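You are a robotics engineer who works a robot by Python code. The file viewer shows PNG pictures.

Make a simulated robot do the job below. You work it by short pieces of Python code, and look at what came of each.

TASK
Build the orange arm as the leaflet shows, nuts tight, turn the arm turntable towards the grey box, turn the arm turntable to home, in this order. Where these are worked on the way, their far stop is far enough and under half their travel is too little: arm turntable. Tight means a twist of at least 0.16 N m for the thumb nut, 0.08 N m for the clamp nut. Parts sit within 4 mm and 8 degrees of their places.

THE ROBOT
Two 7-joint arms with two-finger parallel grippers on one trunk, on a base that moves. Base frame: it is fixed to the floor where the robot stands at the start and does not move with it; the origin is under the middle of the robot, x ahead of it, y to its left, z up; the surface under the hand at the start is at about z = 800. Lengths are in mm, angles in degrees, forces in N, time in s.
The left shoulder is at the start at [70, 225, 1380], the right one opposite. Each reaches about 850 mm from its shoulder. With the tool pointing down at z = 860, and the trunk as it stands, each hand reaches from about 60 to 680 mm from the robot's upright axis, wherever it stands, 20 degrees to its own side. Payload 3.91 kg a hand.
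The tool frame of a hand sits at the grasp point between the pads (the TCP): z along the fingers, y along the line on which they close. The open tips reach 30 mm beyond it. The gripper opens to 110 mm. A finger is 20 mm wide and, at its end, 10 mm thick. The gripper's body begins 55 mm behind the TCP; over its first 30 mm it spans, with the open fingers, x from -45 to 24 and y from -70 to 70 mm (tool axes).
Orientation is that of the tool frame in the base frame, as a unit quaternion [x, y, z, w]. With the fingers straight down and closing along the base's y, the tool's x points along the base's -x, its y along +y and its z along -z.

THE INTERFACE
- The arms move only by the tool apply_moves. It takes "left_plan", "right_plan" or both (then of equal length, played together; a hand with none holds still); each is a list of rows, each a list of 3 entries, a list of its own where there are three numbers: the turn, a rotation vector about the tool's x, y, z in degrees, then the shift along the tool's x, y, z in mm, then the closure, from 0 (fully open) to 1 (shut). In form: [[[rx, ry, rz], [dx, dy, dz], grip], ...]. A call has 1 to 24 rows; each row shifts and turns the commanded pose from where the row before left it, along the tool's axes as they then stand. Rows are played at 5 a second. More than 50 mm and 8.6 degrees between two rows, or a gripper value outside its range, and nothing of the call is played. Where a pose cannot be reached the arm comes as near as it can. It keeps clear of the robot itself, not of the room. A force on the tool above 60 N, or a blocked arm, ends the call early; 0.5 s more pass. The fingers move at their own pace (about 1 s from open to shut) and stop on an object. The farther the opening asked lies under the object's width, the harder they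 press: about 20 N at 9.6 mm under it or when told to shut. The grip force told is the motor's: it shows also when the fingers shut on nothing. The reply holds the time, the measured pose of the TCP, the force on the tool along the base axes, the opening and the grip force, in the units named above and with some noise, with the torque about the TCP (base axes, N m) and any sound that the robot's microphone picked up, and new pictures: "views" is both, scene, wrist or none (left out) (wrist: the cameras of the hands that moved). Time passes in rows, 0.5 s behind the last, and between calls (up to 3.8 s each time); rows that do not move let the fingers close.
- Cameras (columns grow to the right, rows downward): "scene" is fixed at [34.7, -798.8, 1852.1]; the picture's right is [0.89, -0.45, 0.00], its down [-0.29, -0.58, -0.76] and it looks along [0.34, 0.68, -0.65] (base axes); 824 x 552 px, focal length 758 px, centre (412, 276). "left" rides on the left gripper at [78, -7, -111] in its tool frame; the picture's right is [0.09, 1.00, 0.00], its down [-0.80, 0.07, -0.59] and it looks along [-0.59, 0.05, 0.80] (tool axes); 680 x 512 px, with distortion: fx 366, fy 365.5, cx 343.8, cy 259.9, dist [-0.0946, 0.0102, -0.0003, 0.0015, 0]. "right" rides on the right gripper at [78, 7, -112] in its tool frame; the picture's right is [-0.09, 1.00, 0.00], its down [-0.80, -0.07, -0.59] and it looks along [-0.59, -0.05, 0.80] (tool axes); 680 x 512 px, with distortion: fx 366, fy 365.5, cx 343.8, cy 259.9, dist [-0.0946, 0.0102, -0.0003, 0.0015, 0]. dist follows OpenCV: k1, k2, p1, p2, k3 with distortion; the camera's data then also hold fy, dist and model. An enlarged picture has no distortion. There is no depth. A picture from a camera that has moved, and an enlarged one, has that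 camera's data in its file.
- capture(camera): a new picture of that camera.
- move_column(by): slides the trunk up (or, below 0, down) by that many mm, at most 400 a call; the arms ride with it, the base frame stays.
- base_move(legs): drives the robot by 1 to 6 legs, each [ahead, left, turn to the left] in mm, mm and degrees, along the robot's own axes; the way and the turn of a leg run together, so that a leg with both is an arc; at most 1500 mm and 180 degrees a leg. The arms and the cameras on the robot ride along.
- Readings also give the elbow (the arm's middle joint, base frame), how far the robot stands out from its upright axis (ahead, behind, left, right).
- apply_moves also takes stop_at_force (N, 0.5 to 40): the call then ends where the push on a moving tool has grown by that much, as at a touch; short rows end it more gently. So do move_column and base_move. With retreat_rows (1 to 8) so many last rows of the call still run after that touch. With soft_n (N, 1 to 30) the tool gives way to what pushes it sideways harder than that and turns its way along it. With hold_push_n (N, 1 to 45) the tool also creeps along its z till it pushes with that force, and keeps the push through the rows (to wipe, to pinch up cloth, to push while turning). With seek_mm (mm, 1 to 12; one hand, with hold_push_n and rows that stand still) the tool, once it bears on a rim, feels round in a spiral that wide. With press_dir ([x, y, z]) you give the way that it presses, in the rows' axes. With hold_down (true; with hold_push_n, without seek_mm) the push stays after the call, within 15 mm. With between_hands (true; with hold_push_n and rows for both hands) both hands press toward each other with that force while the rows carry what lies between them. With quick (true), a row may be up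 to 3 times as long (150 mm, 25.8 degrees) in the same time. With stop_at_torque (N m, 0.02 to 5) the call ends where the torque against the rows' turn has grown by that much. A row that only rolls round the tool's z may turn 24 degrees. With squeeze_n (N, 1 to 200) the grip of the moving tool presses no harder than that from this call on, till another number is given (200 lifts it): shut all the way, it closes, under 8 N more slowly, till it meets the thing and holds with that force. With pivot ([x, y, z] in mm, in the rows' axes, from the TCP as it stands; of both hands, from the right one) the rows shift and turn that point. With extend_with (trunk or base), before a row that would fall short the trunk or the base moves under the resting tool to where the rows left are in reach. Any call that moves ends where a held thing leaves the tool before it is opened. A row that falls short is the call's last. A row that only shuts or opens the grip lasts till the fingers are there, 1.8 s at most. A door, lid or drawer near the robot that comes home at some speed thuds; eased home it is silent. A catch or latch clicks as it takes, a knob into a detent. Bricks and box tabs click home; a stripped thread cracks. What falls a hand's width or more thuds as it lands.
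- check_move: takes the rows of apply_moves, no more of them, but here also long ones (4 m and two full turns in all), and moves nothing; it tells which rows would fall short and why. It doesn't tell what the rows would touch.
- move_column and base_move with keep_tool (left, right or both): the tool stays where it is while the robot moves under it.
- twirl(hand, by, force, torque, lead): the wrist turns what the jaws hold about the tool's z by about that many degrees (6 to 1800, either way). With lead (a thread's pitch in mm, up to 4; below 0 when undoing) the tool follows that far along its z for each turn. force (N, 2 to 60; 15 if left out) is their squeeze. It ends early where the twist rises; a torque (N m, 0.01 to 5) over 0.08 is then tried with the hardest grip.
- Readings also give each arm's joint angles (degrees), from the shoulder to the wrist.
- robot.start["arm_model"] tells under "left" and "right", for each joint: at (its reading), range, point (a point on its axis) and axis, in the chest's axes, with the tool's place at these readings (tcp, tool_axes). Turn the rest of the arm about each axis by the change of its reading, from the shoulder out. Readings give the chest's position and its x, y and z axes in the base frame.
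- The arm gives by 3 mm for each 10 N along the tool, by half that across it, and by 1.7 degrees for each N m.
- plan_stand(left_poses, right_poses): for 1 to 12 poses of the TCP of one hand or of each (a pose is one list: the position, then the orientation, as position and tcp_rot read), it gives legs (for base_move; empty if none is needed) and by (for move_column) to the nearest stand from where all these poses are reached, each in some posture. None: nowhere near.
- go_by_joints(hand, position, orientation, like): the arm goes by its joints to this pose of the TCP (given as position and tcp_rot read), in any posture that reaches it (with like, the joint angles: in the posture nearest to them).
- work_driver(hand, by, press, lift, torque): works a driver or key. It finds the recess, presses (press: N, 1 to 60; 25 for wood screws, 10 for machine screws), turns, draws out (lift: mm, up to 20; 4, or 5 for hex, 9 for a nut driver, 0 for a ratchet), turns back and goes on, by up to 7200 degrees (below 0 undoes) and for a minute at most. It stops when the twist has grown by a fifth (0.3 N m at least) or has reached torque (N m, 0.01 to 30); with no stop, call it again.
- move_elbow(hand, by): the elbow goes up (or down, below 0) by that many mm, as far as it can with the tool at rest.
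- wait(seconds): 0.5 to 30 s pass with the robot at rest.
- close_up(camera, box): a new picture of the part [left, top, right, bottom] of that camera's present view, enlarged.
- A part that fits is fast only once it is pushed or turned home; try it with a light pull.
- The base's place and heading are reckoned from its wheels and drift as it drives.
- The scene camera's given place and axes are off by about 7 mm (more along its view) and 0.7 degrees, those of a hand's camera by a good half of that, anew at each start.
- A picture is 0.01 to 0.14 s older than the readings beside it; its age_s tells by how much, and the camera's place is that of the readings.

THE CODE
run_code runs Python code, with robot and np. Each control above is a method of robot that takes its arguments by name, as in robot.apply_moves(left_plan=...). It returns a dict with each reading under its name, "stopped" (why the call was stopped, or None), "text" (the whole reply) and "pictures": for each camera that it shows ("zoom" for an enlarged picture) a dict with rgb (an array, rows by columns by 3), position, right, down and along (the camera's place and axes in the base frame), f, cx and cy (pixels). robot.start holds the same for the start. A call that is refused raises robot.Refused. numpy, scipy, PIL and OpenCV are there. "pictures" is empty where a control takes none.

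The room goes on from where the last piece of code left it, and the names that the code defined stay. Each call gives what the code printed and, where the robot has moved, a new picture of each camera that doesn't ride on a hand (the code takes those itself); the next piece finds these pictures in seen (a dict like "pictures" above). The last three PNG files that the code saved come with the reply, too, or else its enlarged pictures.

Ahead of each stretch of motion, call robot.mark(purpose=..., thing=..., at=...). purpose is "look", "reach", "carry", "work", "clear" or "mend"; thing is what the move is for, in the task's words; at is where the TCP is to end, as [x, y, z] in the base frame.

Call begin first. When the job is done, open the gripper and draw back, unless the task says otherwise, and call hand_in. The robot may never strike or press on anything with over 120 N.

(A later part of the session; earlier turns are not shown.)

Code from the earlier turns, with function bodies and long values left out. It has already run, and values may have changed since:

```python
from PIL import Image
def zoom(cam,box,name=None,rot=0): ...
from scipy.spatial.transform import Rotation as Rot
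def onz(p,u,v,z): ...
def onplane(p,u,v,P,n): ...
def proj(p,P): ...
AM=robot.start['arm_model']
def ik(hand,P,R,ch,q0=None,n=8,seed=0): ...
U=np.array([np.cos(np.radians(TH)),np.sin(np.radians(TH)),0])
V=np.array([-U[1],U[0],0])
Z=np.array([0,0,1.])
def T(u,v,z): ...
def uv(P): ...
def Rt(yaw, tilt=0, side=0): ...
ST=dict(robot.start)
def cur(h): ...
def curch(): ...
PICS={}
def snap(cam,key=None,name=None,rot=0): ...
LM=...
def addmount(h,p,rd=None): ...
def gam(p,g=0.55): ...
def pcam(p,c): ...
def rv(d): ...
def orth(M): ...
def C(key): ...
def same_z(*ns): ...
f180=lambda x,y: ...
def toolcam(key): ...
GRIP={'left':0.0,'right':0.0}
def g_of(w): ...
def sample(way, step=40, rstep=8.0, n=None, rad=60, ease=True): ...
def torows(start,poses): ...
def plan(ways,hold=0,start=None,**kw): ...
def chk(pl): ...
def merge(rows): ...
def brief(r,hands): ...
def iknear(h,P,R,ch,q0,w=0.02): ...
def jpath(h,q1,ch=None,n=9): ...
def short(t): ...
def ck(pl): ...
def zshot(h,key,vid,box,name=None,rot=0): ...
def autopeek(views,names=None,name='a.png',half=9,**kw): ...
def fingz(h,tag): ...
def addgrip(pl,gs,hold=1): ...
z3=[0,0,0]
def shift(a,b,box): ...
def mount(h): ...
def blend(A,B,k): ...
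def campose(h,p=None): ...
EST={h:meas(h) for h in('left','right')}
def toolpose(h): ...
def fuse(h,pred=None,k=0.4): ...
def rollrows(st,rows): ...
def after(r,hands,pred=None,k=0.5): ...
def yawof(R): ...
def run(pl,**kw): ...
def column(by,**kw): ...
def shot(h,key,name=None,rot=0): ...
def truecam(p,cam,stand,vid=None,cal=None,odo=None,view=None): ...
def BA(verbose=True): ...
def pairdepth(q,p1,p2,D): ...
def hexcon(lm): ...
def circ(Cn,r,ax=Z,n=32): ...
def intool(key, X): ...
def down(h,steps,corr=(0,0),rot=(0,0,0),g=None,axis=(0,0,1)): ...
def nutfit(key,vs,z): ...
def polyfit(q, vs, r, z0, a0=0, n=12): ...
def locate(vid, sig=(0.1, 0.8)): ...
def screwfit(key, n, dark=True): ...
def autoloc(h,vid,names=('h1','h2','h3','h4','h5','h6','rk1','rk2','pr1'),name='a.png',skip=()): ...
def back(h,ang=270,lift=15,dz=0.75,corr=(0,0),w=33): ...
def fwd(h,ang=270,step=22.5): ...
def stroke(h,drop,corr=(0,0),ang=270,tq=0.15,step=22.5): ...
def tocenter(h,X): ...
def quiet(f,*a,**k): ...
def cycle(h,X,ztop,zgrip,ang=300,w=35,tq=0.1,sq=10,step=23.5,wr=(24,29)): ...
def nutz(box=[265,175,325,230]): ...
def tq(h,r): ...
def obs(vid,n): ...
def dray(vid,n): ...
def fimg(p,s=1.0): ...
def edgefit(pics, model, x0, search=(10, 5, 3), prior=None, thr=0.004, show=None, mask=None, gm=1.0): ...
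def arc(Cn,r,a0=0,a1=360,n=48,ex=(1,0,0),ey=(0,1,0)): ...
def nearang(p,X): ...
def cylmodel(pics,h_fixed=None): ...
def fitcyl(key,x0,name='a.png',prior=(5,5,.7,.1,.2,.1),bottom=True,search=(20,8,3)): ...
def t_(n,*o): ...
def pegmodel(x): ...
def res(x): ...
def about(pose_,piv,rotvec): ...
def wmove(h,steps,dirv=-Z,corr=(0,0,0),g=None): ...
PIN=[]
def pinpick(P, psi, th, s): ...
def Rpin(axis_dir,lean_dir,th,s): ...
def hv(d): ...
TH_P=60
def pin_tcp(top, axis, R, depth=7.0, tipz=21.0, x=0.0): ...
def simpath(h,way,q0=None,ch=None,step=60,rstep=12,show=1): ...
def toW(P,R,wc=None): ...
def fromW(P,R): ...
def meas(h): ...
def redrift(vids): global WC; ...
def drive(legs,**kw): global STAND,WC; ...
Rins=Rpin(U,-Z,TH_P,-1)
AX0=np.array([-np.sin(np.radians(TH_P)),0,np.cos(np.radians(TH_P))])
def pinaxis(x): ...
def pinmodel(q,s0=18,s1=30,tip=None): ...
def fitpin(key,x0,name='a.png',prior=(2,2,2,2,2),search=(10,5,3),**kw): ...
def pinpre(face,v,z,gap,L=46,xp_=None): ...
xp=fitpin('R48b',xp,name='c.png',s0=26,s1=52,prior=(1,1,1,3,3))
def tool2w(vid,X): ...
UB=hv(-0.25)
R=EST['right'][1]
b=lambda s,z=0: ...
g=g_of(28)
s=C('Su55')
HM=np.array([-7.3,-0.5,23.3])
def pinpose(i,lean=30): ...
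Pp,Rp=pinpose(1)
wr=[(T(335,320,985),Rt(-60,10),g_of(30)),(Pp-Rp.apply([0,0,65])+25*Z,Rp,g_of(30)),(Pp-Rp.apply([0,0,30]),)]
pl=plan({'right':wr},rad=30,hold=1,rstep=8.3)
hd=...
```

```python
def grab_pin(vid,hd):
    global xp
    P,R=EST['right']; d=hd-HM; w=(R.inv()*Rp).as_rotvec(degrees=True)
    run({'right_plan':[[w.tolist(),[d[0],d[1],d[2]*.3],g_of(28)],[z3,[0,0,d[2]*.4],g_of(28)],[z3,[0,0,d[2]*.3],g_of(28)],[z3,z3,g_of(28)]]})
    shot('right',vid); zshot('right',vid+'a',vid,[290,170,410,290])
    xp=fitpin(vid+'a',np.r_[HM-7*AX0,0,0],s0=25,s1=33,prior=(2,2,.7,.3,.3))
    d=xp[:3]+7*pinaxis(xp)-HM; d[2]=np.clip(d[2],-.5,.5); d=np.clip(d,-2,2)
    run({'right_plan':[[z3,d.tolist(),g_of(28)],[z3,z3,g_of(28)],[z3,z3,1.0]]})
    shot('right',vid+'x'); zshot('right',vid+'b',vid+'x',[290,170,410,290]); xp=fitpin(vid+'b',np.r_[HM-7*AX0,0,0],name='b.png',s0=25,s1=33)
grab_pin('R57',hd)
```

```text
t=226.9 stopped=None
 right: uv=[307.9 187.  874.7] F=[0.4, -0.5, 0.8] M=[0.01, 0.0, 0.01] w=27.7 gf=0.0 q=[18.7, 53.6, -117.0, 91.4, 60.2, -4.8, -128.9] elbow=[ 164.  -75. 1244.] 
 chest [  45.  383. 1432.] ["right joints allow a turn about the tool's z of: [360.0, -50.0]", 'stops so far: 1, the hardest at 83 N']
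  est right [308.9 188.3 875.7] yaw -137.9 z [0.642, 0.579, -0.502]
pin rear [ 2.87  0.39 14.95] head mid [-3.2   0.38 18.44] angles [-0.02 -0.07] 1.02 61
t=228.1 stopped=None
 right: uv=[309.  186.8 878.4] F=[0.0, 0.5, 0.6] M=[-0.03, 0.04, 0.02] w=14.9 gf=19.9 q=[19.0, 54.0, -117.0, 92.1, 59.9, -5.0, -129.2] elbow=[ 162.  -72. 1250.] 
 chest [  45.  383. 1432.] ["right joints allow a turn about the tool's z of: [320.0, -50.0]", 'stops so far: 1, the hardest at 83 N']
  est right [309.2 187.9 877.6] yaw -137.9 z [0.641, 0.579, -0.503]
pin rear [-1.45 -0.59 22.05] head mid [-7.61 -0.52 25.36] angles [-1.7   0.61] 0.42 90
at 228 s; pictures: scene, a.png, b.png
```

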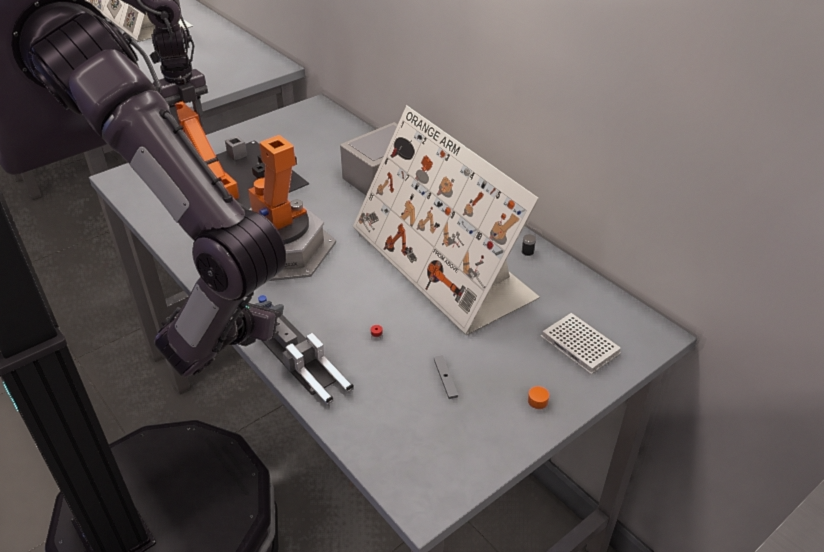

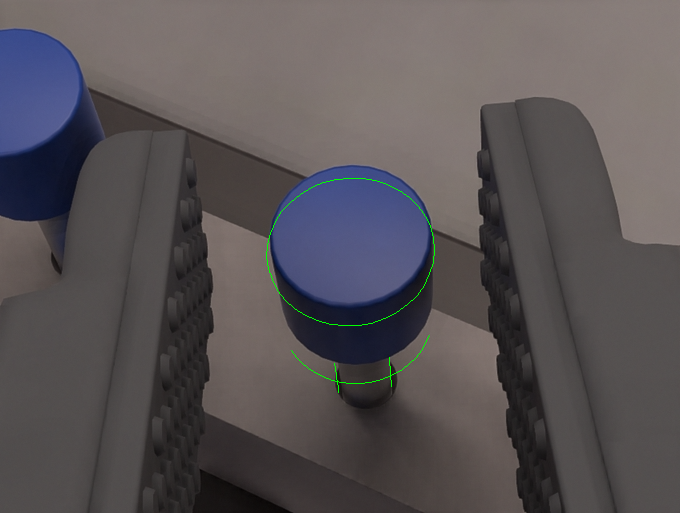

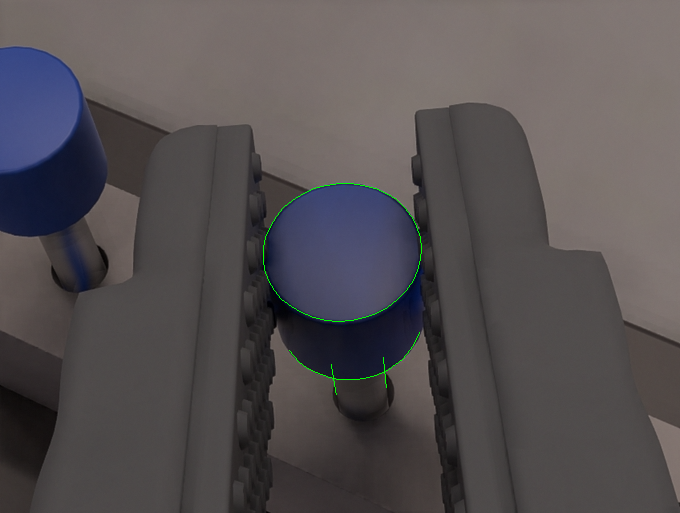

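```python
import inspect
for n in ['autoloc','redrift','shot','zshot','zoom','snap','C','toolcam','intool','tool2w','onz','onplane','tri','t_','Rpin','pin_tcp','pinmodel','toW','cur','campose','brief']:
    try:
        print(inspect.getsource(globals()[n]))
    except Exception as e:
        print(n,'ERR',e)
print(AX0,HM,TH_P,Rins.as_quat(),xp)
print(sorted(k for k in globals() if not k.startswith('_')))
```

```text
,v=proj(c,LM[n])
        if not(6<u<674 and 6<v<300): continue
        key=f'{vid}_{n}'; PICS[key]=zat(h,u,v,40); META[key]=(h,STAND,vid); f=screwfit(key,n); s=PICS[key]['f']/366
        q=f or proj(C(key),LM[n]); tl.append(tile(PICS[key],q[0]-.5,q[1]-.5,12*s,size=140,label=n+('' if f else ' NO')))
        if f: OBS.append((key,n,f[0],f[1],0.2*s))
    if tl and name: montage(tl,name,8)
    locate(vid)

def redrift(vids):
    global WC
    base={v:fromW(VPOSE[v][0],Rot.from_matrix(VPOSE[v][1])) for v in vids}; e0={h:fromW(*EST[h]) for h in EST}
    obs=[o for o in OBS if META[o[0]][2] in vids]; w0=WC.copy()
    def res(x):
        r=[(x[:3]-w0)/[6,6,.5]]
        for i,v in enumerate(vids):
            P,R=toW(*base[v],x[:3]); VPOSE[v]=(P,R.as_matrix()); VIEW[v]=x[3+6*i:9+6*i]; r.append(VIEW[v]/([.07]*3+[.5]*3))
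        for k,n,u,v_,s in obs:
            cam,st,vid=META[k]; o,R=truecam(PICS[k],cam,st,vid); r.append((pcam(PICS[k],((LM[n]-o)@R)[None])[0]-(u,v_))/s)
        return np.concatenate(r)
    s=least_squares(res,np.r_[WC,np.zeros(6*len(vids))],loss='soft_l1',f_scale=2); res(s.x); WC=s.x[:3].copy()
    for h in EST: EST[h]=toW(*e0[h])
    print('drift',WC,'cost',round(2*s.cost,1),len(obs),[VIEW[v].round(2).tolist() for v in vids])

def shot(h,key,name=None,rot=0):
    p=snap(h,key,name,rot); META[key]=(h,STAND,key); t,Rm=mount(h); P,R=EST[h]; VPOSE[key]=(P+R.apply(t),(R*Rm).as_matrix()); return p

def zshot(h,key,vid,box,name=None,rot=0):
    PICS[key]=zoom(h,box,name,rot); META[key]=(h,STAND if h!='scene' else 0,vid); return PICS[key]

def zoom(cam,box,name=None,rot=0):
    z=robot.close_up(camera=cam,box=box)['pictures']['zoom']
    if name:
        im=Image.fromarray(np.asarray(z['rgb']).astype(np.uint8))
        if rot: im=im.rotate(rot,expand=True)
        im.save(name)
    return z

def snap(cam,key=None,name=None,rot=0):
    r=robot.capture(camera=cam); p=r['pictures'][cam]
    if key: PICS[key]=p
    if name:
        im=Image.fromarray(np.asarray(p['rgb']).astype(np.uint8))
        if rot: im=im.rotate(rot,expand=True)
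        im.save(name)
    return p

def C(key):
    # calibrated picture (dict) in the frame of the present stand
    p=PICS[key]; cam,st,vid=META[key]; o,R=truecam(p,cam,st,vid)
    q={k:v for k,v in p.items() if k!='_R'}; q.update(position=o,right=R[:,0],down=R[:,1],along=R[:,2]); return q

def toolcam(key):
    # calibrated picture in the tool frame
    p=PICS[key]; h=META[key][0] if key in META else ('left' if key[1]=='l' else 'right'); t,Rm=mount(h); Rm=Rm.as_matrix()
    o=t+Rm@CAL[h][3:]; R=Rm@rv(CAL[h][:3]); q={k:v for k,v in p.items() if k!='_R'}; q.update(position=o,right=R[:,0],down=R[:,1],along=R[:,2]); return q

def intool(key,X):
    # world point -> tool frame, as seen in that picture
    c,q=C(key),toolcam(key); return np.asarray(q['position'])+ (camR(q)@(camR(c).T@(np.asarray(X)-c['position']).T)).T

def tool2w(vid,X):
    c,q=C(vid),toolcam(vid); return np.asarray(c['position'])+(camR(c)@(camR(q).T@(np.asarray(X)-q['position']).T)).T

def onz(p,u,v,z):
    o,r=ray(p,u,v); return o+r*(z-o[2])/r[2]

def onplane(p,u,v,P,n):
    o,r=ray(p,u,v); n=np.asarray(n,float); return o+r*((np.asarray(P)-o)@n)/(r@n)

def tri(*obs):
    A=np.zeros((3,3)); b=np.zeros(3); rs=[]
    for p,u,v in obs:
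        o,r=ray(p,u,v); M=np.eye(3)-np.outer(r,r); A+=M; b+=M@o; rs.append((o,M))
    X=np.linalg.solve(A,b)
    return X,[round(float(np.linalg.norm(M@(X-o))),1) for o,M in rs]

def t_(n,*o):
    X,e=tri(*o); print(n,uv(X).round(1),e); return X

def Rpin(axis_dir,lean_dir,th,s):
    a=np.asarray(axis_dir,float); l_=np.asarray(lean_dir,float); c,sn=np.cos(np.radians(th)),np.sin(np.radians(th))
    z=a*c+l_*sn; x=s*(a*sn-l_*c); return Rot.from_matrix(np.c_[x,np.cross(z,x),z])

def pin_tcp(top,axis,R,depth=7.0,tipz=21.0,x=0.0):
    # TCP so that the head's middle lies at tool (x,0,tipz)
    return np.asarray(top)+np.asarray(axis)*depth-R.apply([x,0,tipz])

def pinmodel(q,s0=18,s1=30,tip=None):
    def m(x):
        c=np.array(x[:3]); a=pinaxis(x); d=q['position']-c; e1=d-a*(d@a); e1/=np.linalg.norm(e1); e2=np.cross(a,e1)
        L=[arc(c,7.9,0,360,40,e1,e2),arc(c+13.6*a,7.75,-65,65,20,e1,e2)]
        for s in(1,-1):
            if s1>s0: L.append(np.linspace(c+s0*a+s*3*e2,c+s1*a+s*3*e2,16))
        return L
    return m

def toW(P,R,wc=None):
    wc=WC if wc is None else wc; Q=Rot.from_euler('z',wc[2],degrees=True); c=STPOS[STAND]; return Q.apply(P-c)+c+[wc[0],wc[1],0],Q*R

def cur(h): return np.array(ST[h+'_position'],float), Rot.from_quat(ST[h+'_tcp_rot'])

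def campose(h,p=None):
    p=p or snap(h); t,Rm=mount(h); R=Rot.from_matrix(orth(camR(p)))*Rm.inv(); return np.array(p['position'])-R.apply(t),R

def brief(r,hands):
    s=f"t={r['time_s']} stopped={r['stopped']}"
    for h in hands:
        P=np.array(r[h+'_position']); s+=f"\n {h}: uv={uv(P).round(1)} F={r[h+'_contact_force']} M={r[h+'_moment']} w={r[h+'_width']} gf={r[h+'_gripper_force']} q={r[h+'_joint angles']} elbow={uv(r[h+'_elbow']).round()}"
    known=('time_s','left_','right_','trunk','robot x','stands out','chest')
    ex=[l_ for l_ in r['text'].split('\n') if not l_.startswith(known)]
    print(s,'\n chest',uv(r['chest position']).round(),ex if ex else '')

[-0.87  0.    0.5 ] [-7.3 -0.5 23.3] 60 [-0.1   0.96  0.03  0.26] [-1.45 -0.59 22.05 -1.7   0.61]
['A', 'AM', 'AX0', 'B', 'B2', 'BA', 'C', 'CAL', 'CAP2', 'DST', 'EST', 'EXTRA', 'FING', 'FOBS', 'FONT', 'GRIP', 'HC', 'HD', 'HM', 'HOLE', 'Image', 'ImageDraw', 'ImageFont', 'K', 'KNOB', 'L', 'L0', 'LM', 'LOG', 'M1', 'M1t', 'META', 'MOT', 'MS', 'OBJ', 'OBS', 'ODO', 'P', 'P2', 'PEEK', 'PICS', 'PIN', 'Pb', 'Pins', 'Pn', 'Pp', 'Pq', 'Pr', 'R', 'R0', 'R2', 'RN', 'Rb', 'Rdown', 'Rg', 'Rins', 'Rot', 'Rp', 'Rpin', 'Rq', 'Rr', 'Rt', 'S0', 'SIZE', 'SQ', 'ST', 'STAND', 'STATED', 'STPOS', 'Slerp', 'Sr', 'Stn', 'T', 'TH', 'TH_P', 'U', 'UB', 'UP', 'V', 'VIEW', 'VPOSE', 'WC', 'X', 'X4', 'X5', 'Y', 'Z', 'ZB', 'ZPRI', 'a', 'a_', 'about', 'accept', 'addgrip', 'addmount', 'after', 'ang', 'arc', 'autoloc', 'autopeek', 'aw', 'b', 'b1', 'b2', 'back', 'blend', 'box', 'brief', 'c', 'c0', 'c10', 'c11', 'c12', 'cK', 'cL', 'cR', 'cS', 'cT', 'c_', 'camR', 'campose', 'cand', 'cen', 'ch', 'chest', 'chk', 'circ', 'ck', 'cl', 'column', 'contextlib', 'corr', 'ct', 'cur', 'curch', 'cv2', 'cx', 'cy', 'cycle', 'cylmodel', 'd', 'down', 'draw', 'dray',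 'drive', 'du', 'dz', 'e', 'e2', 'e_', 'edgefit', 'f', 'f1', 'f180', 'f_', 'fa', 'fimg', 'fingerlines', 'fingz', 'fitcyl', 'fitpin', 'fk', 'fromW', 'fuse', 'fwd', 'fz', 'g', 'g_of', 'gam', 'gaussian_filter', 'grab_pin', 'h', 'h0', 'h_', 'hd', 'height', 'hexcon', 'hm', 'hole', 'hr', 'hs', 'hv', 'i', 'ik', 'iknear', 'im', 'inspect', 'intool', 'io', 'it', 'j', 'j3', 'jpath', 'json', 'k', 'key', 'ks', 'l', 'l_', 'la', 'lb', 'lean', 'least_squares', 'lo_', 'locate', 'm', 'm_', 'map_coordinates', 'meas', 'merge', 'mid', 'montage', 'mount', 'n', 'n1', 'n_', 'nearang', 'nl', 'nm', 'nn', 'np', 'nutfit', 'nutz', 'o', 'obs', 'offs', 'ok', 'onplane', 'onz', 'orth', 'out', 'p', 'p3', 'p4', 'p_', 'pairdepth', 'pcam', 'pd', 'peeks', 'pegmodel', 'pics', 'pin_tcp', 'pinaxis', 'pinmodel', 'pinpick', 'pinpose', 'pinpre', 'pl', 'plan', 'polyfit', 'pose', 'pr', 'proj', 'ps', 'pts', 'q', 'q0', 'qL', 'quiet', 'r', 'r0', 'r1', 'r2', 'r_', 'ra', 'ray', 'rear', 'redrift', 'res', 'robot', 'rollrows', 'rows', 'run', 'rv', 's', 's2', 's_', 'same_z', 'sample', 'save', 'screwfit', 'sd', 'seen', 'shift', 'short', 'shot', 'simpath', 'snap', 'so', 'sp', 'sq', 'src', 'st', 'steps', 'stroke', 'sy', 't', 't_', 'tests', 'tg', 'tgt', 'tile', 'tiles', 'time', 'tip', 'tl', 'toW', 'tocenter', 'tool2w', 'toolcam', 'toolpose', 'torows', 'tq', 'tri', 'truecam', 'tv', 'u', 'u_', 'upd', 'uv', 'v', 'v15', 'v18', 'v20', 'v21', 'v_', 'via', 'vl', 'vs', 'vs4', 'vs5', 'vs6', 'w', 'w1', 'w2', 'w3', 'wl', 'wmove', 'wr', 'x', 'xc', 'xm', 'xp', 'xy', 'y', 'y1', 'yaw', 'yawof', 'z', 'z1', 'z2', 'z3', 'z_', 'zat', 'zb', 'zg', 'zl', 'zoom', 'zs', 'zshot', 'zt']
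at 228 s; pictures: none, as the robot has not moved
```

```python
snap('scene',None,'a.png'); snap('left',None,'b.png'); snap('right',None,'c.png')
print(list(PICS.keys())[:400])
for h in EST: print(h,uv(EST[h][0]).round(1),yawof(EST[h][1]),GRIP[h],ST[h+'_joint angles'])
```

```text
['S0', 'L0', 'R0', 'L1', 'R1', 'S1', 'Srack', 'Sturn', 'Sleaf', 'L1a', 'R1a', 'R1b', 'S_rk1', 'S_rk2', 'S_h1', 'S_h2', 'S_h3', 'S_h4', 'S_st1', 'S_st2', 'S_nut1', 'S_nut2', 'S_red', 'S_bar', 'S_pr1', 'S_hst', 'L1_rk2', 'L1_h6', 'L1_bh1', 'L1_hst', 'R1_rk2', 'R1_h4', 'R1_bh1', 'R1_bh2', 'R1_hst', 'fl-', 'fl+', 'fr-', 'fr+', 'Sblk', 'L2', 'L2_rk1', 'L2_rk2', 'L2_h4', 'L2_h5', 'L2_st2', 'L2_hst', 'L2_nut2', 'L2a', 'L2b', 'L3', 'R3', 'L3_rk1', 'L3_rk2', 'L3_h1', 'L3_h2', 'L3_h3', 'L3_h4', 'L3_st2', 'L3_pr1', 'L3_h6', 'L3_h5', 'L3_bh1', 'L3_bh2', 'L3_hst', 'R3_nut2', 'R3_red', 'R3_bar', 'R3a', 'R3b', 'L3a', 'R3c', 'R3d', 'R3e', 'L3b', 'flL3-1', 'flL31', 'frR3-1', 'frR31', 'L4', 'R4', 'L4_bh1', 'L4_bh2', 'R4_nut2', 'R4_bar', 'L4a', 'R4a', 'R4b', 'L5', 'R5', 'L5_bh1', 'L5_bh2', 'R5_nut2', 'R5_bar', 'R5a', 'L6', 'R6', 'L6a', 'R6a', 'L7', 'L7a', 'L7_st1', 'L7_st2', 'L7_h1', 'L7_h2', 'L7_h3', 'L7_h4', 'L7_h5', 'L7_nut1', 'L7b', 'L7c', 'L8', 'L8_st1', 'L8_st2', 'L8_h1', 'L8_h5', 'L8_nut1', 'L8a', 'L8b', 'L9', 'L9a', 'L10', 'R10', 'L10_h2', 'L10_nut1', 'R10_st1', 'R10_st2', 'R10_h1', 'R10_h2', 'R10_h3', 'R10_h4', 'R10_h5', 'R10_nut1', 'R10_h6', 'R10_rk1', 'R10a', 'L10a', 'R11', 'R11a', 'L11', 'L11a', 'R12', 'R12a', 'R12_h4', 'R12_h5', 'R12_h6', 'R12_rk1', 'R13', 'R13_h4', 'R13_h5', 'R13_h6', 'R13_rk1', 'R14', 'R14_h4', 'R14_h5', 'R14_h6', 'R14a', 'R15', 'R15_h4', 'R15_h5', 'R15_h6', 'R15a', 'Sn15', 'R16', 'R16a', 'R17', 'R17a', 'R18', 'R18a', 'Sn18', 'R19', 'R19a', 'Sn19', 'Sn', 'R20', 'R20a', 'R21',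 'R21a', 'Smot1', 'Smot2', 'Scap1', 'Scap2', 'L22', 'L22_h1', 'L22_h2', 'L22_h3', 'L22_h4', 'L22_h5', 'L22_h6', 'L22_rk1', 'L22_pr1', 'R22', 'L22a', 'R22a', 'R22p', 'R22b', 'L23', 'L23_h1', 'L23_h2', 'L23_h6', 'L23_pr1', 'R23', 'R23a', 'R24', 'R24a', 'L24', 'L24_h1', 'L24_h2', 'L24_h6', 'L24_pr1', 'L24a', 'Sn24', 'L25', 'L25a', 'Sn25', 'L26', 'L26a', 'Sn26', 'L27', 'L27a', 'Srack2', 'R28', 'R28_h1', 'R28_h5', 'R28_h6', 'R28_rk1', 'L28', 'L28_h6', 'L28_rk1', 'L28_rk2', 'R28a', 'R28b', 'L28a', 'R29', 'R29a', 'R29b', 'L29', 'R30', 'R30a', 'R31', 'R31a', 'R32', 'R32a', 'L33', 'L33a', 'L34', 'L34a', 'L35', 'L35_h2', 'L35_h3', 'L35_h4', 'L35_pr1', 'R35', 'Sp35', 'L35a', 'Sq35', 'L35b', 'R35a', 'Sp36', 'R36', 'R36a', 'Sp37', 'L37', 'L37a', 'R37', 'R37a', 'Sp38', 'L38', 'L38a', 'Spin', 'L38p', 'R39', 'R39_h1', 'R39_h2', 'R39_h3', 'R39_h4', 'R39_h5', 'R39_h6', 'R39_pr1', 'L39', 'R39a', 'Sc39', 'L39a', 'L39b', 'R40', 'R40_h1', 'R40_h5', 'R40_h6', 'R41', 'R41a', 'Sc41', 'R42', 'R42_h1', 'R42_h5', 'R42_h6', 'R43', 'R43_h1', 'R43_h2', 'R43_h3', 'R43_h4', 'R43_h5', 'R43_h6', 'R43_pr1', 'L43', 'L43_rk1', 'L43_rk2', 'R43a', 'L43a', 'Sf43', 'R44', 'R44_h1', 'R44_h2', 'R44_h3', 'R44_h6', 'R44_rk1', 'R44_pr1', 'L44', 'R44a', 'R44f', 'L44a', 'R45', 'R45a', 'R46', 'R46a', 'L46', 'L46a', 'R47', 'R47a', 'R48', 'R48_h1', 'R48_h2', 'R48_h3', 'R48_h4', 'R48_h5', 'R48_h6', 'R48_rk1', 'R48_pr1', 'Sp48', 'R48a', 'Sp48b', 'R48b', 'R49', 'R49_h1', 'R49_h2', 'R49_h3', 'R49_h4', 'R49_h5', 'R49_h6', 'R49_rk1', 'R49_pr1', 'R49a', 'Sp49', 'R50', 'R50_h3', 'R50_h4', 'R50_h5', 'R50_h6', 'R50_rk1', 'R50a', 'Sp50', 'R51', 'R51_h3', 'R51_h4', 'R51_h5', 'R51_h6', 'R51_rk1', 'R51a', 'Sp51', 'R52', 'R52_h3', 'R52_h4', 'R52_h5', 'R52_h6', 'R52_rk1', 'R52a', 'Sp52', 'Sp53', 'Sp54', 'R55', 'R55_h2', 'R55_h3', 'R55_h4',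 'R55_h5', 'R55_h6', 'R55_rk1', 'R55_pr1', 'Su55', 'Sp55', 'R55n', 'R55l', 'R55h', 'R56', 'R56_h1', 'R56_h2', 'R56_h3', 'R56_h6', 'R56_rk1', 'R56_pr1', 'R56a', 'R57']
left [470.7 806.3 958.4] -78.0292202793192 1.0 [83.9, 64.2, -124.0, 85.5, -50.5, 0.2, 22.5]
right [309.2 187.9 877.6] -137.9121121632324 1.0 [19.0, 54.0, -117.0, 92.1, 59.9, -5.0, -129.2]
at 228 s; pictures: a.png, b.png, c.png
```

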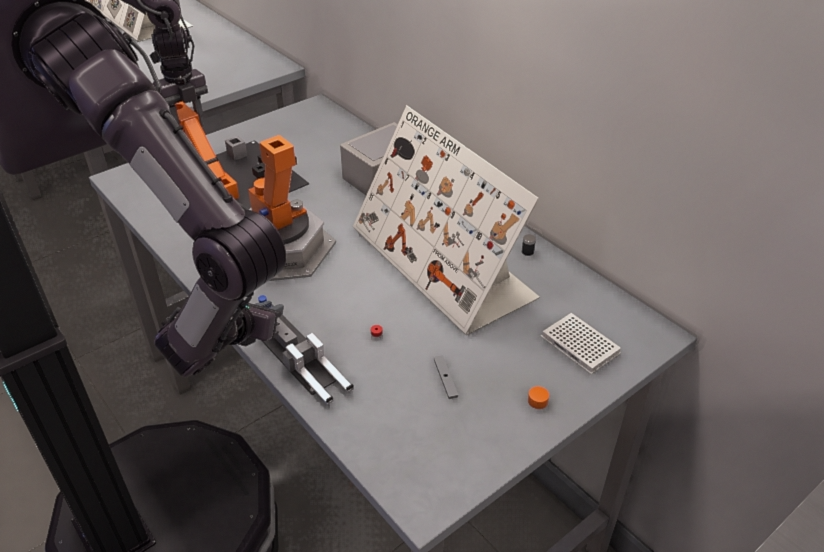

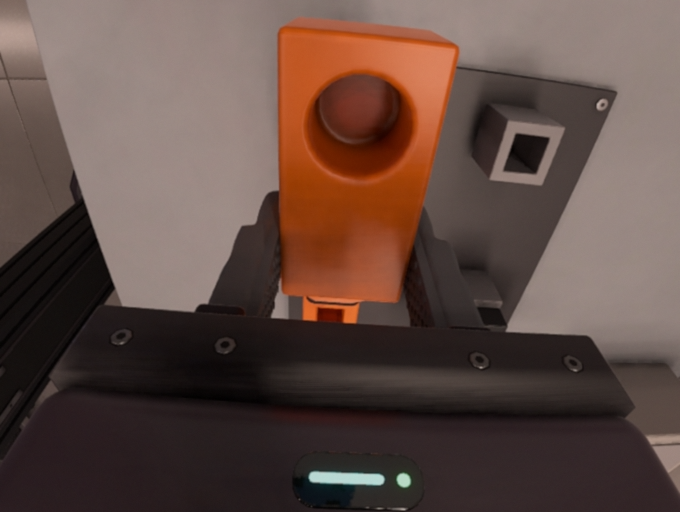

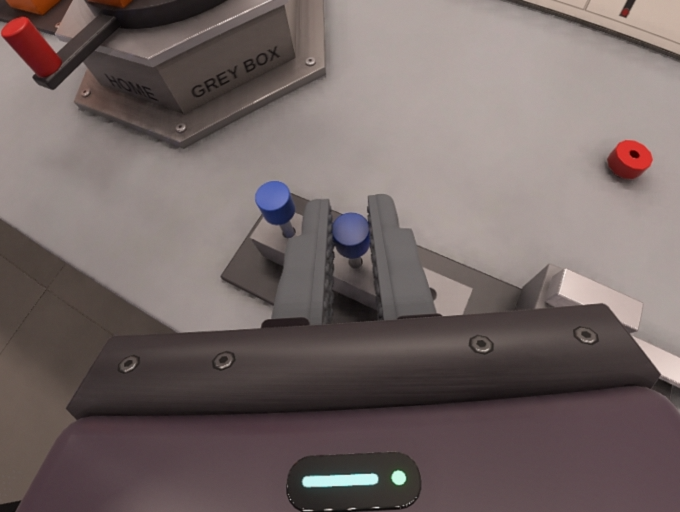

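```python
zoom('scene',[350,150,460,250],'a.png'); zoom('scene',[420,195,530,295],'b.png'); zoom('scene',[370,210,500,330],'c.png')
```

```text
at 228 s; pictures: a.png, b.png, c.png
```

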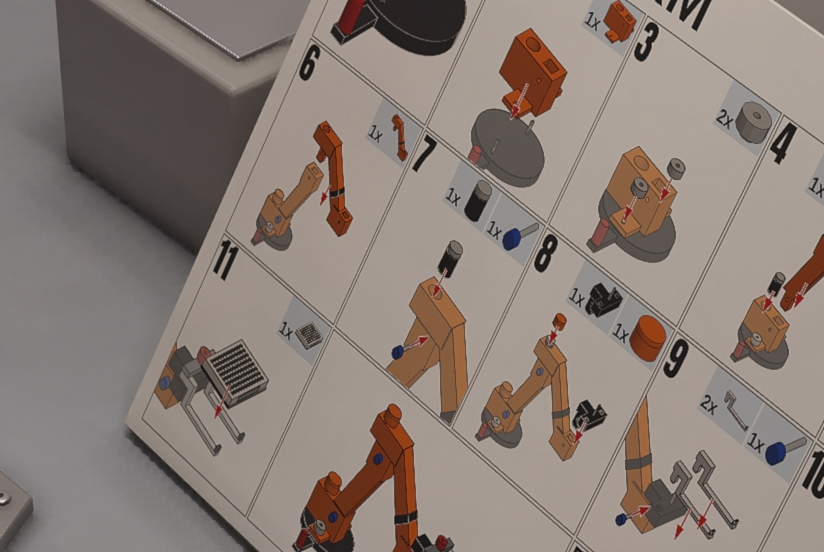

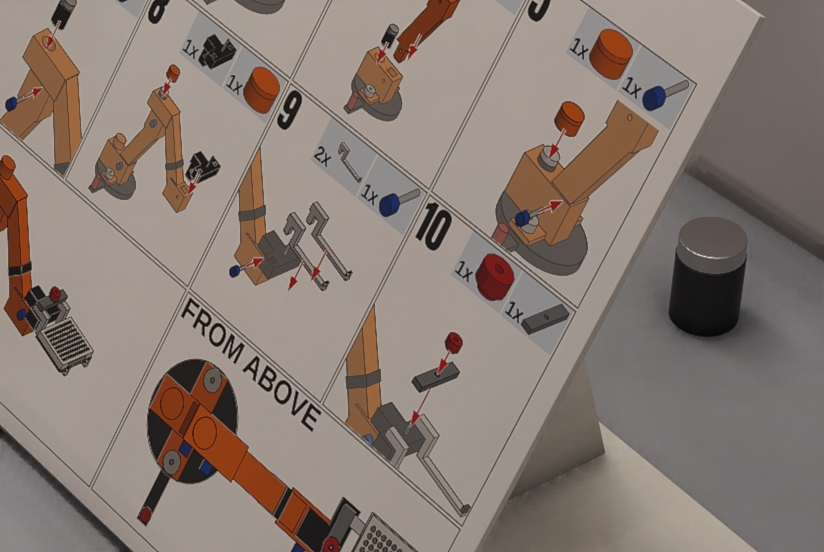

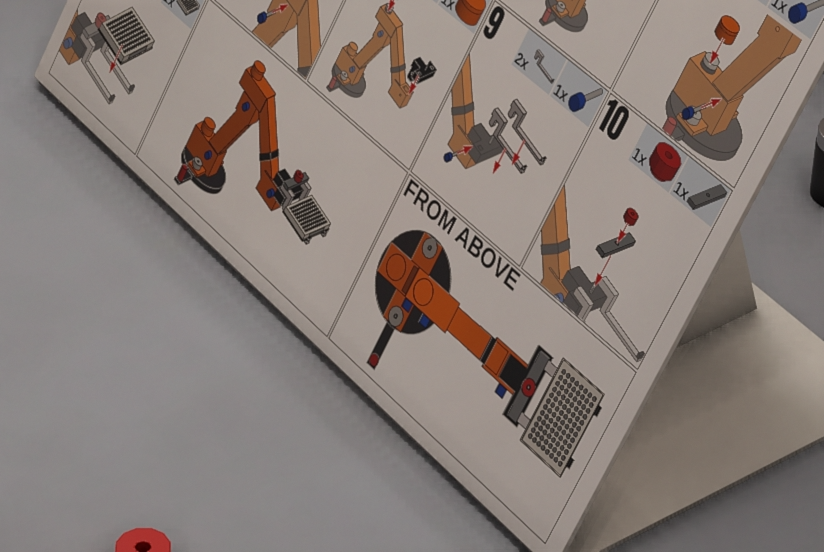

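```python
cS=C('S0')
for n,px in dict(bl=(353,231),br=(469,333),foot=(539,296),box1=(342,177),box2=(366,193)).items(): print(n,uv(onz(cS,*px,800.3)).round())
for k in ['h1','h2','h3','h4','h5','h6']: print(k,uv(LM[k]).round(1))
Image.fromarray(PICS['R55']['rgb']).save('a.png'); Image.fromarray(PICS['R55l']['rgb']).save('b.png'); Image.fromarray(PICS['R55h']['rgb']).save('c.png')
```

```text
bl [632. 370. 800.]
br [614. -39. 800.]
foot [798. -51. 800.]
box1 [741. 567. 800.]
box2 [745. 473. 800.]
h1 [372.8 477.2 809.7]
h2 [372.7 365.1 809.7]
h3 [469.7 308.9 809.7]
h4 [566.9 364.9 809.7]
h5 [567.  477.  809.7]
h6 [470.  533.2 809.7]
at 228 s; pictures: a.png, b.png, c.png
```

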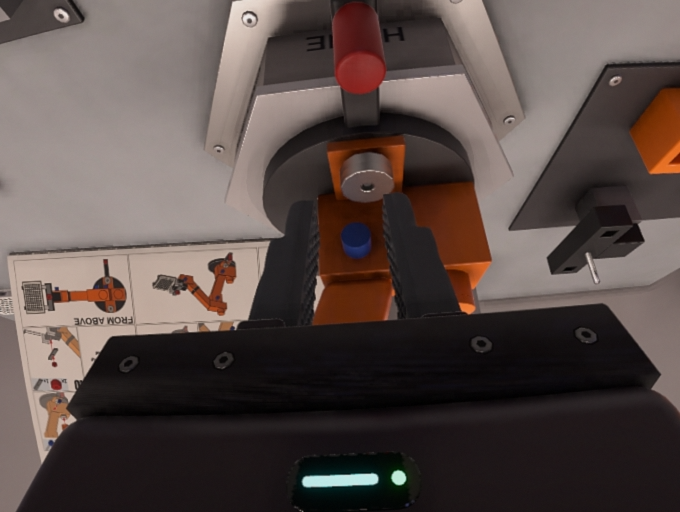

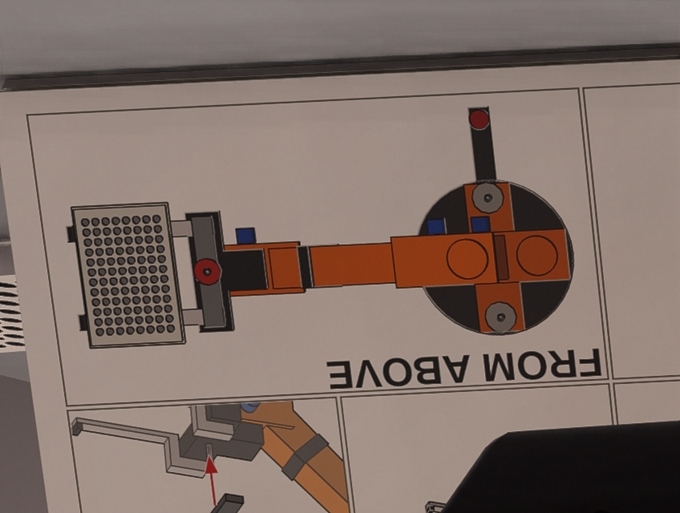

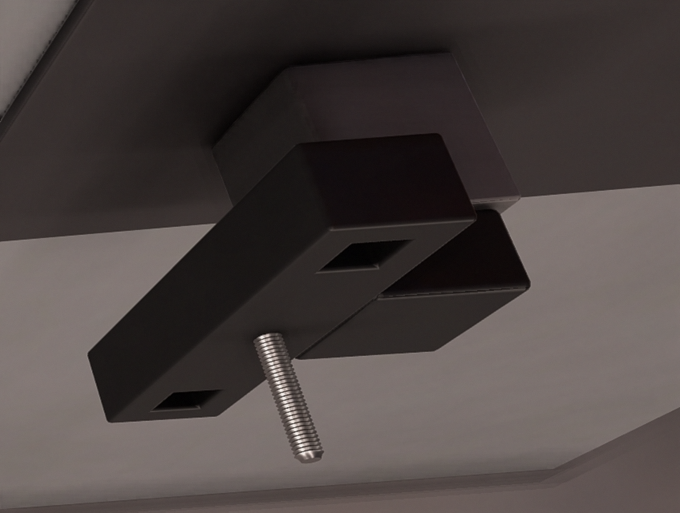

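```python
shot('left','L57'); zshot('left','L57a','L57',[250,10,490,330])
robot.mark(purpose='carry',thing='forearm and pin 2',at=(EST['left'][0]+48*Z).round().tolist())
pl={**wmove('left',[3,5,8,10,11,11],dirv=Z),**wmove('right',[3,5,8,8,8,8],dirv=Z)}
r=run(pl,stop_at_force=12)
shot('left','L58','a.png'); zshot('left','L58a','L58',[250,10,490,330])
shot('right','R58'); zshot('right','R58a','R58',[290,170,410,320])
xp=fitpin('R58a',xp,name='b.png',s0=26,s1=52,prior=(1,1,1,3,3))
zshot('scene','Sf58','S',[130,60,310,230],'c.png')
```

```text
t=230.6 stopped=None
 left: uv=[ 472.6  804.3 1006.4] F=[0.5, -0.1, -1.6] M=[0.1, 0.01, 0.01] w=45.6 gf=19.8 q=[89.9, 69.0, -121.5, 91.2, -58.4, -0.7, 22.3] elbow=[ 236.  879. 1423.]
 right: uv=[311.4 186.  915.6] F=[-0.2, 0.2, 1.3] M=[-0.02, 0.0, 0.0] w=14.9 gf=20.3 q=[21.4, 60.3, -117.6, 102.4, 58.7, -5.8, -133.5] elbow=[ 159.  -93. 1280.] 
 chest [  46.  383. 1432.] ["left joints allow a turn about the tool's z of: [200.0, -150.0]", "right joints allow a turn about the tool's z of: [310.0, -40.0]", 'stops so far: 1, the hardest at 83 N']
  est left [ 470.8  806.1 1006.2] yaw -78.0 z [-0.002, -0.001, -1.0]
  est right [309.7 187.7 917. ] yaw -137.9 z [0.641, 0.578, -0.504]
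pin rear [-1.52 -0.56 22.08] head mid [-7.66 -0.5  25.44] angles [-1.37  0.49] 0.33 93
at 231 s; pictures: scene, a.png, b.png, c.png
```

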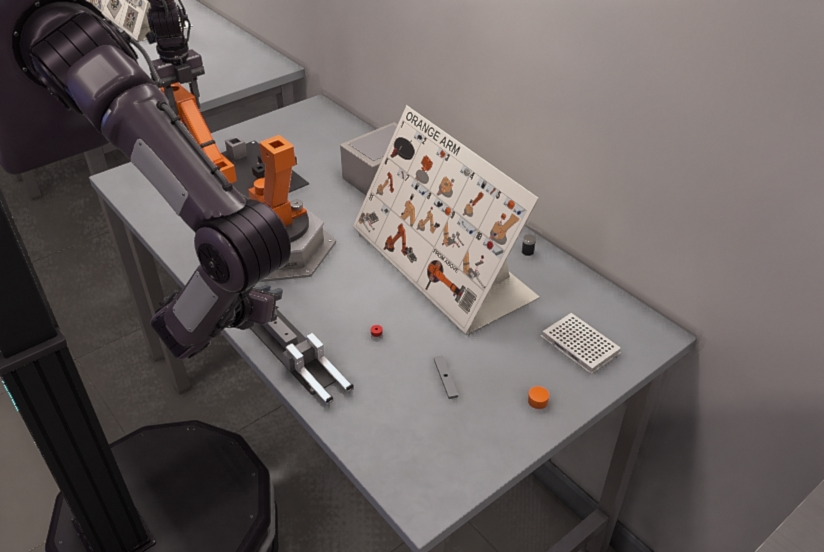

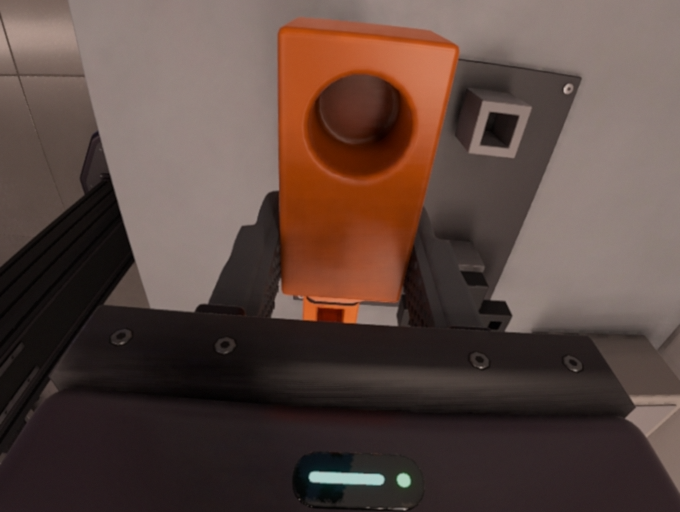

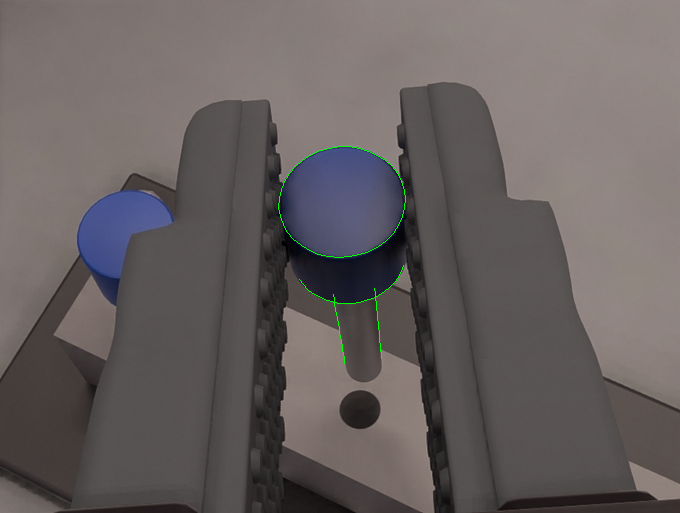

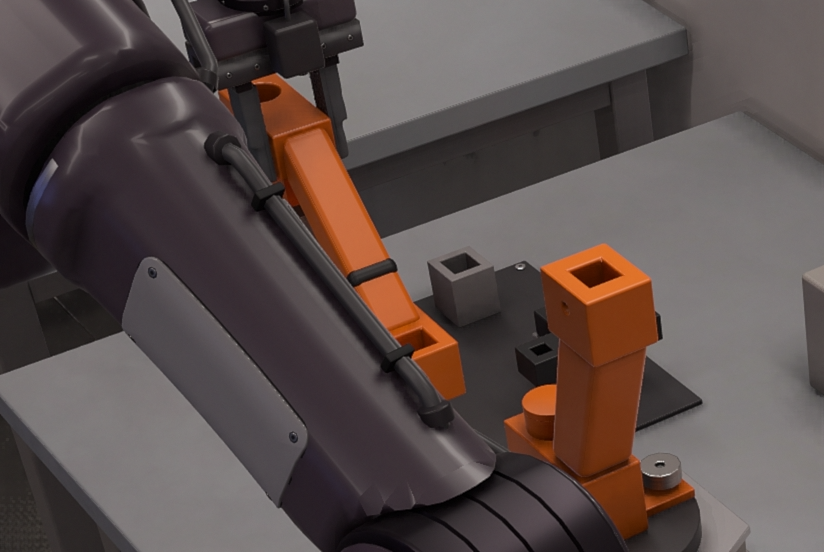

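```python
def pinpose2(face,v,z,gap,roll=25,yaw=0,pitch=0,L=44):
    a=pinaxis(xp); Q=Rot.align_vectors([AX0],[a])[0]
    W=Rot.from_rotvec(Z*yaw,degrees=True)*Rot.from_rotvec(-V*pitch,degrees=True)*Rot.from_rotvec(U*roll,degrees=True)
    R=W*Rins*Q
    return T(face-gap-L-13.6,v,z)-R.apply(xp[:3]),R
def camat(h,P,R):
    q=toolcam('R58' if h=='right' else 'L58'); q=dict(q); M=R.as_matrix()
    for k in('right','down','along'): q[k]=M@np.asarray(q[k])
    q['position']=P+M@np.asarray(q['position']); q.pop('_R',None); return q
ch=curch(); q0=ST['right_joint angles']
for roll in(25,40):
  for (dv,dz,gap,yaw,pitch) in[(0,0,-44,0,0),(0,0,5,0,0),(-60,15,40,0,0),(-60,20,40,-12,0),(-70,30,40,-15,8)]:
    P,R=pinpose2(447.5,372.8+dv,1071.4+dz,gap,roll,yaw,pitch); c=camat('right',P,R)
    e,q,el=iknear('right',*fromW(P,R),ch,[30,70,-110,100,60,0,-150])
    print(roll,dv,dz,gap,yaw,pitch,'tcp',uv(P).round(),'z',uv(R.apply([0,0,1])*100).round(),'cam',uv(c['position']).round(),'px',proj(c,T(460,372.7,1087)).round(),proj(c,T(460,372.7,1125)).round(),'ik',round(e),q.round(),uv(el[3]).round() if np.ndim(el)>1 else uv(el).round())
print(AM['right']['range'])
```

```text
25 0 0 -44 0 0 tcp [ 422.  366. 1089.] z [ 48.  37. -80.] cam [ 300.  344. 1144.] px [370. 281.] [413. 352.] ik 0 [ 113.   13. -143.  129.  -18.  -40. -171.] [ 386.   97. 1533.]
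25 0 0 5 0 0 tcp [ 373.  366. 1089.] z [ 48.  37. -80.] cam [ 251.  344. 1144.] px [371. 312.] [405. 369.] ik 0 [ 105.   18. -136.  135.  -28.  -49. -171.] [ 392.   72. 1492.]
25 -60 15 40 0 0 tcp [ 338.  306. 1104.] z [ 48.  37. -80.] cam [ 216.  284. 1159.] px [435. 269.] [466. 313.] ik 17 [ 112.   20. -146.  143.  -22.  -52. -171.] [ 380.   61. 1524.]
25 -60 20 40 -12 0 tcp [ 337.  308. 1109.] z [ 55.  26. -80.] cam [ 213.  313. 1164.] px [459. 240.] [493. 284.] ik 5 [  54.   42.  -88.  143.  -81.  -69. -163.] [ 298.  -34. 1293.]
25 -70 30 40 -15 8 tcp [ 334.  299. 1117.] z [ 66.  20. -72.] cam [ 204.  312. 1154.] px [461. 201.] [492. 245.] ik 8 [  41.   42.  -82.  143.  -83.  -85. -168.] [ 262.  -34. 1255.]
40 0 0 -44 0 0 tcp [ 422.  361. 1086.] z [ 48.  56. -68.] cam [ 300.  326. 1134.] px [377. 276.] [438. 333.] ik 33 [ 112.   15. -146.  129.   -8.  -42. -171.] [ 386.   83. 1525.]
40 0 0 5 0 0 tcp [ 373.  361. 1086.] z [ 48.  56. -68.] cam [ 251.  326. 1134.] px [377. 308.] [425. 354.] ik 30 [ 110.   14. -146.  135.   -7.  -51. -171.] [ 391.   92. 1515.]
40 -60 15 40 0 0 tcp [ 338.  301. 1101.] z [ 48.  56. -68.] cam [ 216.  266. 1149.] px [421. 253.] [461. 287.] ik 53 [ 110.   22. -146.  143.  -16.  -54. -171.] [ 378.   47. 1512.]
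40 -60 20 40 -12 0 tcp [ 336.  304. 1106.] z [ 59.  45. -68.] cam [ 209.  295. 1154.] px [438. 220.] [480. 254.] ik 13 [ 101.  -13. -146.  143.  -83.  -80.  -72.] [ 397.  230. 1470.]
40 -70 30 40 -15 8 tcp [ 334.  295. 1114.] z [ 69.  39. -60.] cam [ 201.  295. 1144.] px [430. 183.] [469. 218.] ik 5 [  90.   11. -139.  143.  -83.  -90.  -99.] [ 405.  106. 1419.]
[[-66.0, 170.0], [-23.0, 147.0], [-147.0, 147.0], [2.0, 144.0], [-84.0, 84.0], [-115.0, 115.0], [-172.0, 172.0]]
at 231 s; pictures: none, as the robot has not moved
```

```python
print(uv(ch[0]).round(), q0)
for roll in(-20,0,20,50,70,90,110):
  for (dv,dz,gap,yaw,pitch) in[(0,0,-44,0,0),(0,0,5,0,0),(-50,15,40,0,0)]:
    P,R=pinpose2(447.5,372.8+dv,1071.4+dz,gap,roll,yaw,pitch); c=camat('right',P,R)
    e,m,q,el=ik('right',*fromW(P,R),ch,n=10)
    print(roll,dv,dz,gap,'tcp',uv(P).round(),'px',proj(c,T(460,372.7,1087)).round(),proj(c,T(460,372.7,1125)).round(),'ik',e,round(m),q.round(),uv(el[3]).round())
```

```text
[  46.  383. 1432.] [21.4, 60.3, -117.6, 102.4, 58.7, -5.8, -133.5]
-20 0 0 -44 tcp [ 422.  380. 1089.] px [345. 284.] [319. 362.] ik 0.0 1 [ 109.  -21. -127.  105.  -75.   -8. -152.] [ 374.  274. 1509.]
-20 0 0 5 tcp [ 373.  380. 1089.] px [351. 314.] [332. 377.] ik 1.0 0 [ 105.  -22. -122.  110.  -83.  -10. -144.] [ 376.  280. 1490.]
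-20 -50 15 40 tcp [ 338.  330. 1104.] px [432. 327.] [420. 383.] ik 0.0 0 [ 112.  -22. -123.  125.  -80.   -8. -132.] [ 366.  280. 1524.]
0 0 0 -44 tcp [ 422.  373. 1090.] px [356. 285.] [361. 368.] ik 0.0 19 [ 107.   -2. -125.  118.  -64.  -26. -152.] [ 398.  179. 1510.]
0 0 0 5 tcp [ 373.  373. 1090.] px [360. 315.] [365. 381.] ik 0.0 15 [ 18.  27. -69. 128.  -4. -99.  75.] [ 200.   32. 1173.]
0 -50 15 40 tcp [ 338.  323. 1105.] px [433. 303.] [442. 358.] ik 0.0 6 [ 113.   -7. -126.  137.  -69.  -29. -129.] [ 386.  206. 1535.]
20 0 0 -44 tcp [ 422.  367. 1089.] px [367. 282.] [404. 357.] ik 0.0 18 [ 33.  35. -60. 125. -65. -62. 144.] [ 254.   -4. 1222.]
20 0 0 5 tcp [ 373.  367. 1089.] px [369. 313.] [398. 373.] ik 0.0 12 [-19.   4. -51. 131.  67. -68. -20.] [  22.  150. 1144.]
20 -50 15 40 tcp [ 338.  317. 1104.] px [426. 280.] [452. 328.] ik 0.0 0 [ 26.  50. -62. 143. -62. -65. 148.] [ 207.  -64. 1250.]
50 0 0 -44 tcp [ 422.  359. 1084.] px [380. 272.] [451. 318.] ik 0.0 19 [-22.   4.  -5. 124. -56. -40.  82.] [  16.  134. 1147.]
50 0 0 5 tcp [ 373.  359. 1084.] px [380. 304.] [435. 341.] ik 0.0 10 [ -7.  52. -44. 133. -14. -29. 102.] [  97.  -73. 1236.]
50 -50 15 40 tcp [ 338.  309. 1099.] px [402. 255.] [447. 283.] ik 0.0 3 [-42.  28.  -2. 140. -43. -26.  88.] [ -55.   16. 1221.]
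70 0 0 -44 tcp [ 422.  355. 1078.] px [385. 263.] [465. 282.] ik 0.0 24 [ -7.  48. -39. 119. -15.  -1. 108.] [  98.  -61. 1222.]
70 0 0 5 tcp [ 373.  355. 1078.] px [384. 297.] [447. 313.] ik 0.0 18 [ 16.  63. -78. 125.  12.  -1. 114.] [ 153. -103. 1283.]
70 -50 15 40 tcp [ 338.  305. 1093.] px [380. 246.] [431. 258.] ik 0.0 12 [  4.  75. -71. 131.  14.   6. 112.] [ 120. -131. 1337.]
90 0 0 -44 tcp [ 422.  354. 1072.] px [386. 253.] [465. 247.] ik 0.0 36 [-15.  36. -28. 107. -23.  22. 105.] [  59.  -13. 1187.]
90 0 0 5 tcp [ 373.  354. 1072.] px [384. 288.] [447. 283.] ik 0.0 30 [  7.  57. -73. 113.  19.  23. 120.] [ 136.  -86. 1253.]
90 -50 15 40 tcp [ 338.  304. 1087.] px [357. 244.] [408. 240.] ik 0.0 24 [  3.  68. -75. 119.  24.  29. 121.] [ 119. -117. 1302.]
110 0 0 -44 tcp [ 422.  355. 1066.] px [383. 243.] [452. 215.] ik 0.0 47 [-15.  25. -25.  93. -31.  43. 103.] [  56.   37. 1160.]
110 0 0 5 tcp [ 373.  355. 1066.] px [382. 280.] [437. 256.] ik 0.0 43 [-22.  29. -27.  99. -25.  45. 102.] [  26.   19. 1177.]
110 -50 15 40 tcp [ 338.  305. 1081.] px [335. 249.] [381. 230.] ik 0.0 34 [-31.  39. -24. 106. -18.  50. 108.] [   2.  -27. 1218.]
at 231 s; pictures: none, as the robot has not moved
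```

```python
def rollway(R0,R1,sign,k=8,full=True):
    z0,z1=R0.apply([0,0,1]),R1.apply([0,0,1]); A=Rot.align_vectors([z1],[z0])[0]
    phi=((A*R0).inv()*R1).as_rotvec(degrees=True)[2]
    if sign*phi<0: phi+=360*sign
    return (lambda s:Rot.from_rotvec(A.as_rotvec()*s)*R0*Rot.from_euler('z',phi*s,degrees=True)),phi
for a in [(90,-60,0,40,0,0),(90,-40,-10,40,-10,0),(80,-45,-5,40,-12,0),(90,-30,-10,35,-15,0)]:
    roll,dv,dz,gap,yaw,pitch=a
    P,R=pinpose2(447.5,372.8+dv,1071.4+dz,gap,roll,yaw,pitch); c=camat('right',P,R)
    e,q,el=iknear('right',*fromW(P,R),ch,[3,68,-75,119,24,29,121])
    print(a,'tcp',uv(P).round(),'cam',uv(c['position']).round(),'px',proj(c,T(460,372.7,1087)).round(),proj(c,T(460,372.7,1125)).round(),proj(c,T(447.5,372.8,1071)).round(),'ik',round(e),q.round())
```

```text
(90, -60, 0, 40, 0, 0) tcp [ 338.  294. 1072.] cam [ 216.  235. 1076.] px [376. 231.] [426. 227.] [354. 224.] ik 0 [  3.  67. -75. 116.  25.  31. 122.]
(90, -40, -10, 40, -10, 0) tcp [ 335.  316. 1062.] cam [ 204.  280. 1066.] px [390. 225.] [441. 221.] [368. 221.] ik 0 [ -3.  60. -75. 115.  34.  24. 117.]
(80, -45, -5, 40, -12, 0) tcp [ 334.  312. 1070.] cam [ 203.  282. 1084.] px [398. 218.] [451. 222.] [376. 211.] ik 0 [ -2.  65. -76. 123.  33.  11. 111.]
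(90, -30, -10, 35, -15, 0) tcp [ 339.  328. 1062.] cam [ 205.  303. 1066.] px [391. 223.] [444. 219.] [368. 220.] ik 0 [ -5.  56. -75. 115.  37.  21. 114.]
at 231 s; pictures: none, as the robot has not moved
```

```python
Pw,Rw=pinpose2(447.5,372.8-35,1071.4-42,40,90,-12,0)
c=camat('right',Pw,Rw); print(uv(Pw).round(),uv(c['position']).round(),proj(c,T(460,372.7,1087)).round(),proj(c,T(460,372.7,1125)).round())
f,phi=rollway(EST['right'][1],Rw,+1); print(phi)
P0=EST['right'][0]
def bez(a,b,c_,s): return (1-s)**2*a+2*s*(1-s)*b+s*s*c_
wr_=[(bez(P0,T(325,200,1040),Pw,s),f(s),1.0) for s in np.linspace(0,1,9)[1:]]
RL=Rt(-78)
wl=[(T(500,780,1060),RL,1.0),(T(560,640,1150),RL,1.0),(T(560,440,1170),RL,1.0),(T(545,352,1170),RL,1.0),(T(470.3,346.6,1166),RL,1.0)]
pl=plan({'left':wl,'right':wr_},rad=40,rstep=8.3)
print(len(pl['left_plan']),max(np.linalg.norm(r[0]) for r in pl['right_plan']))
ck(pl)
ps=sample([(EST['left'][0],EST['left'][1],1)]+wl,n=len(pl['left_plan']),rad=40)
print(np.array([uv(p[0]) for p in ps]).round()[::2])
```

```text
[ 334.  322. 1030.] [ 203.  290. 1034.] [434. 223.] [485. 219.]
265.17973771625884
34 8.1049069990702
34 every row is in reach
[[ 475.  802. 1014.]
 [ 491.  787. 1043.]
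 [ 506.  765. 1068.]
 [ 518.  737. 1088.]
 [ 531.  708. 1106.]
 [ 543.  679. 1125.]
 [ 554.  648. 1142.]
 [ 560.  615. 1152.]
 [ 560.  578. 1156.]
 [ 560.  542. 1160.]
 [ 560.  505. 1163.]
 [ 560.  468. 1167.]
 [ 558.  432. 1169.]
 [ 552.  395. 1170.]
 [ 541.  365. 1170.]
 [ 515.  350. 1168.]
 [ 479.  347. 1166.]]
at 231 s; pictures: scene
```

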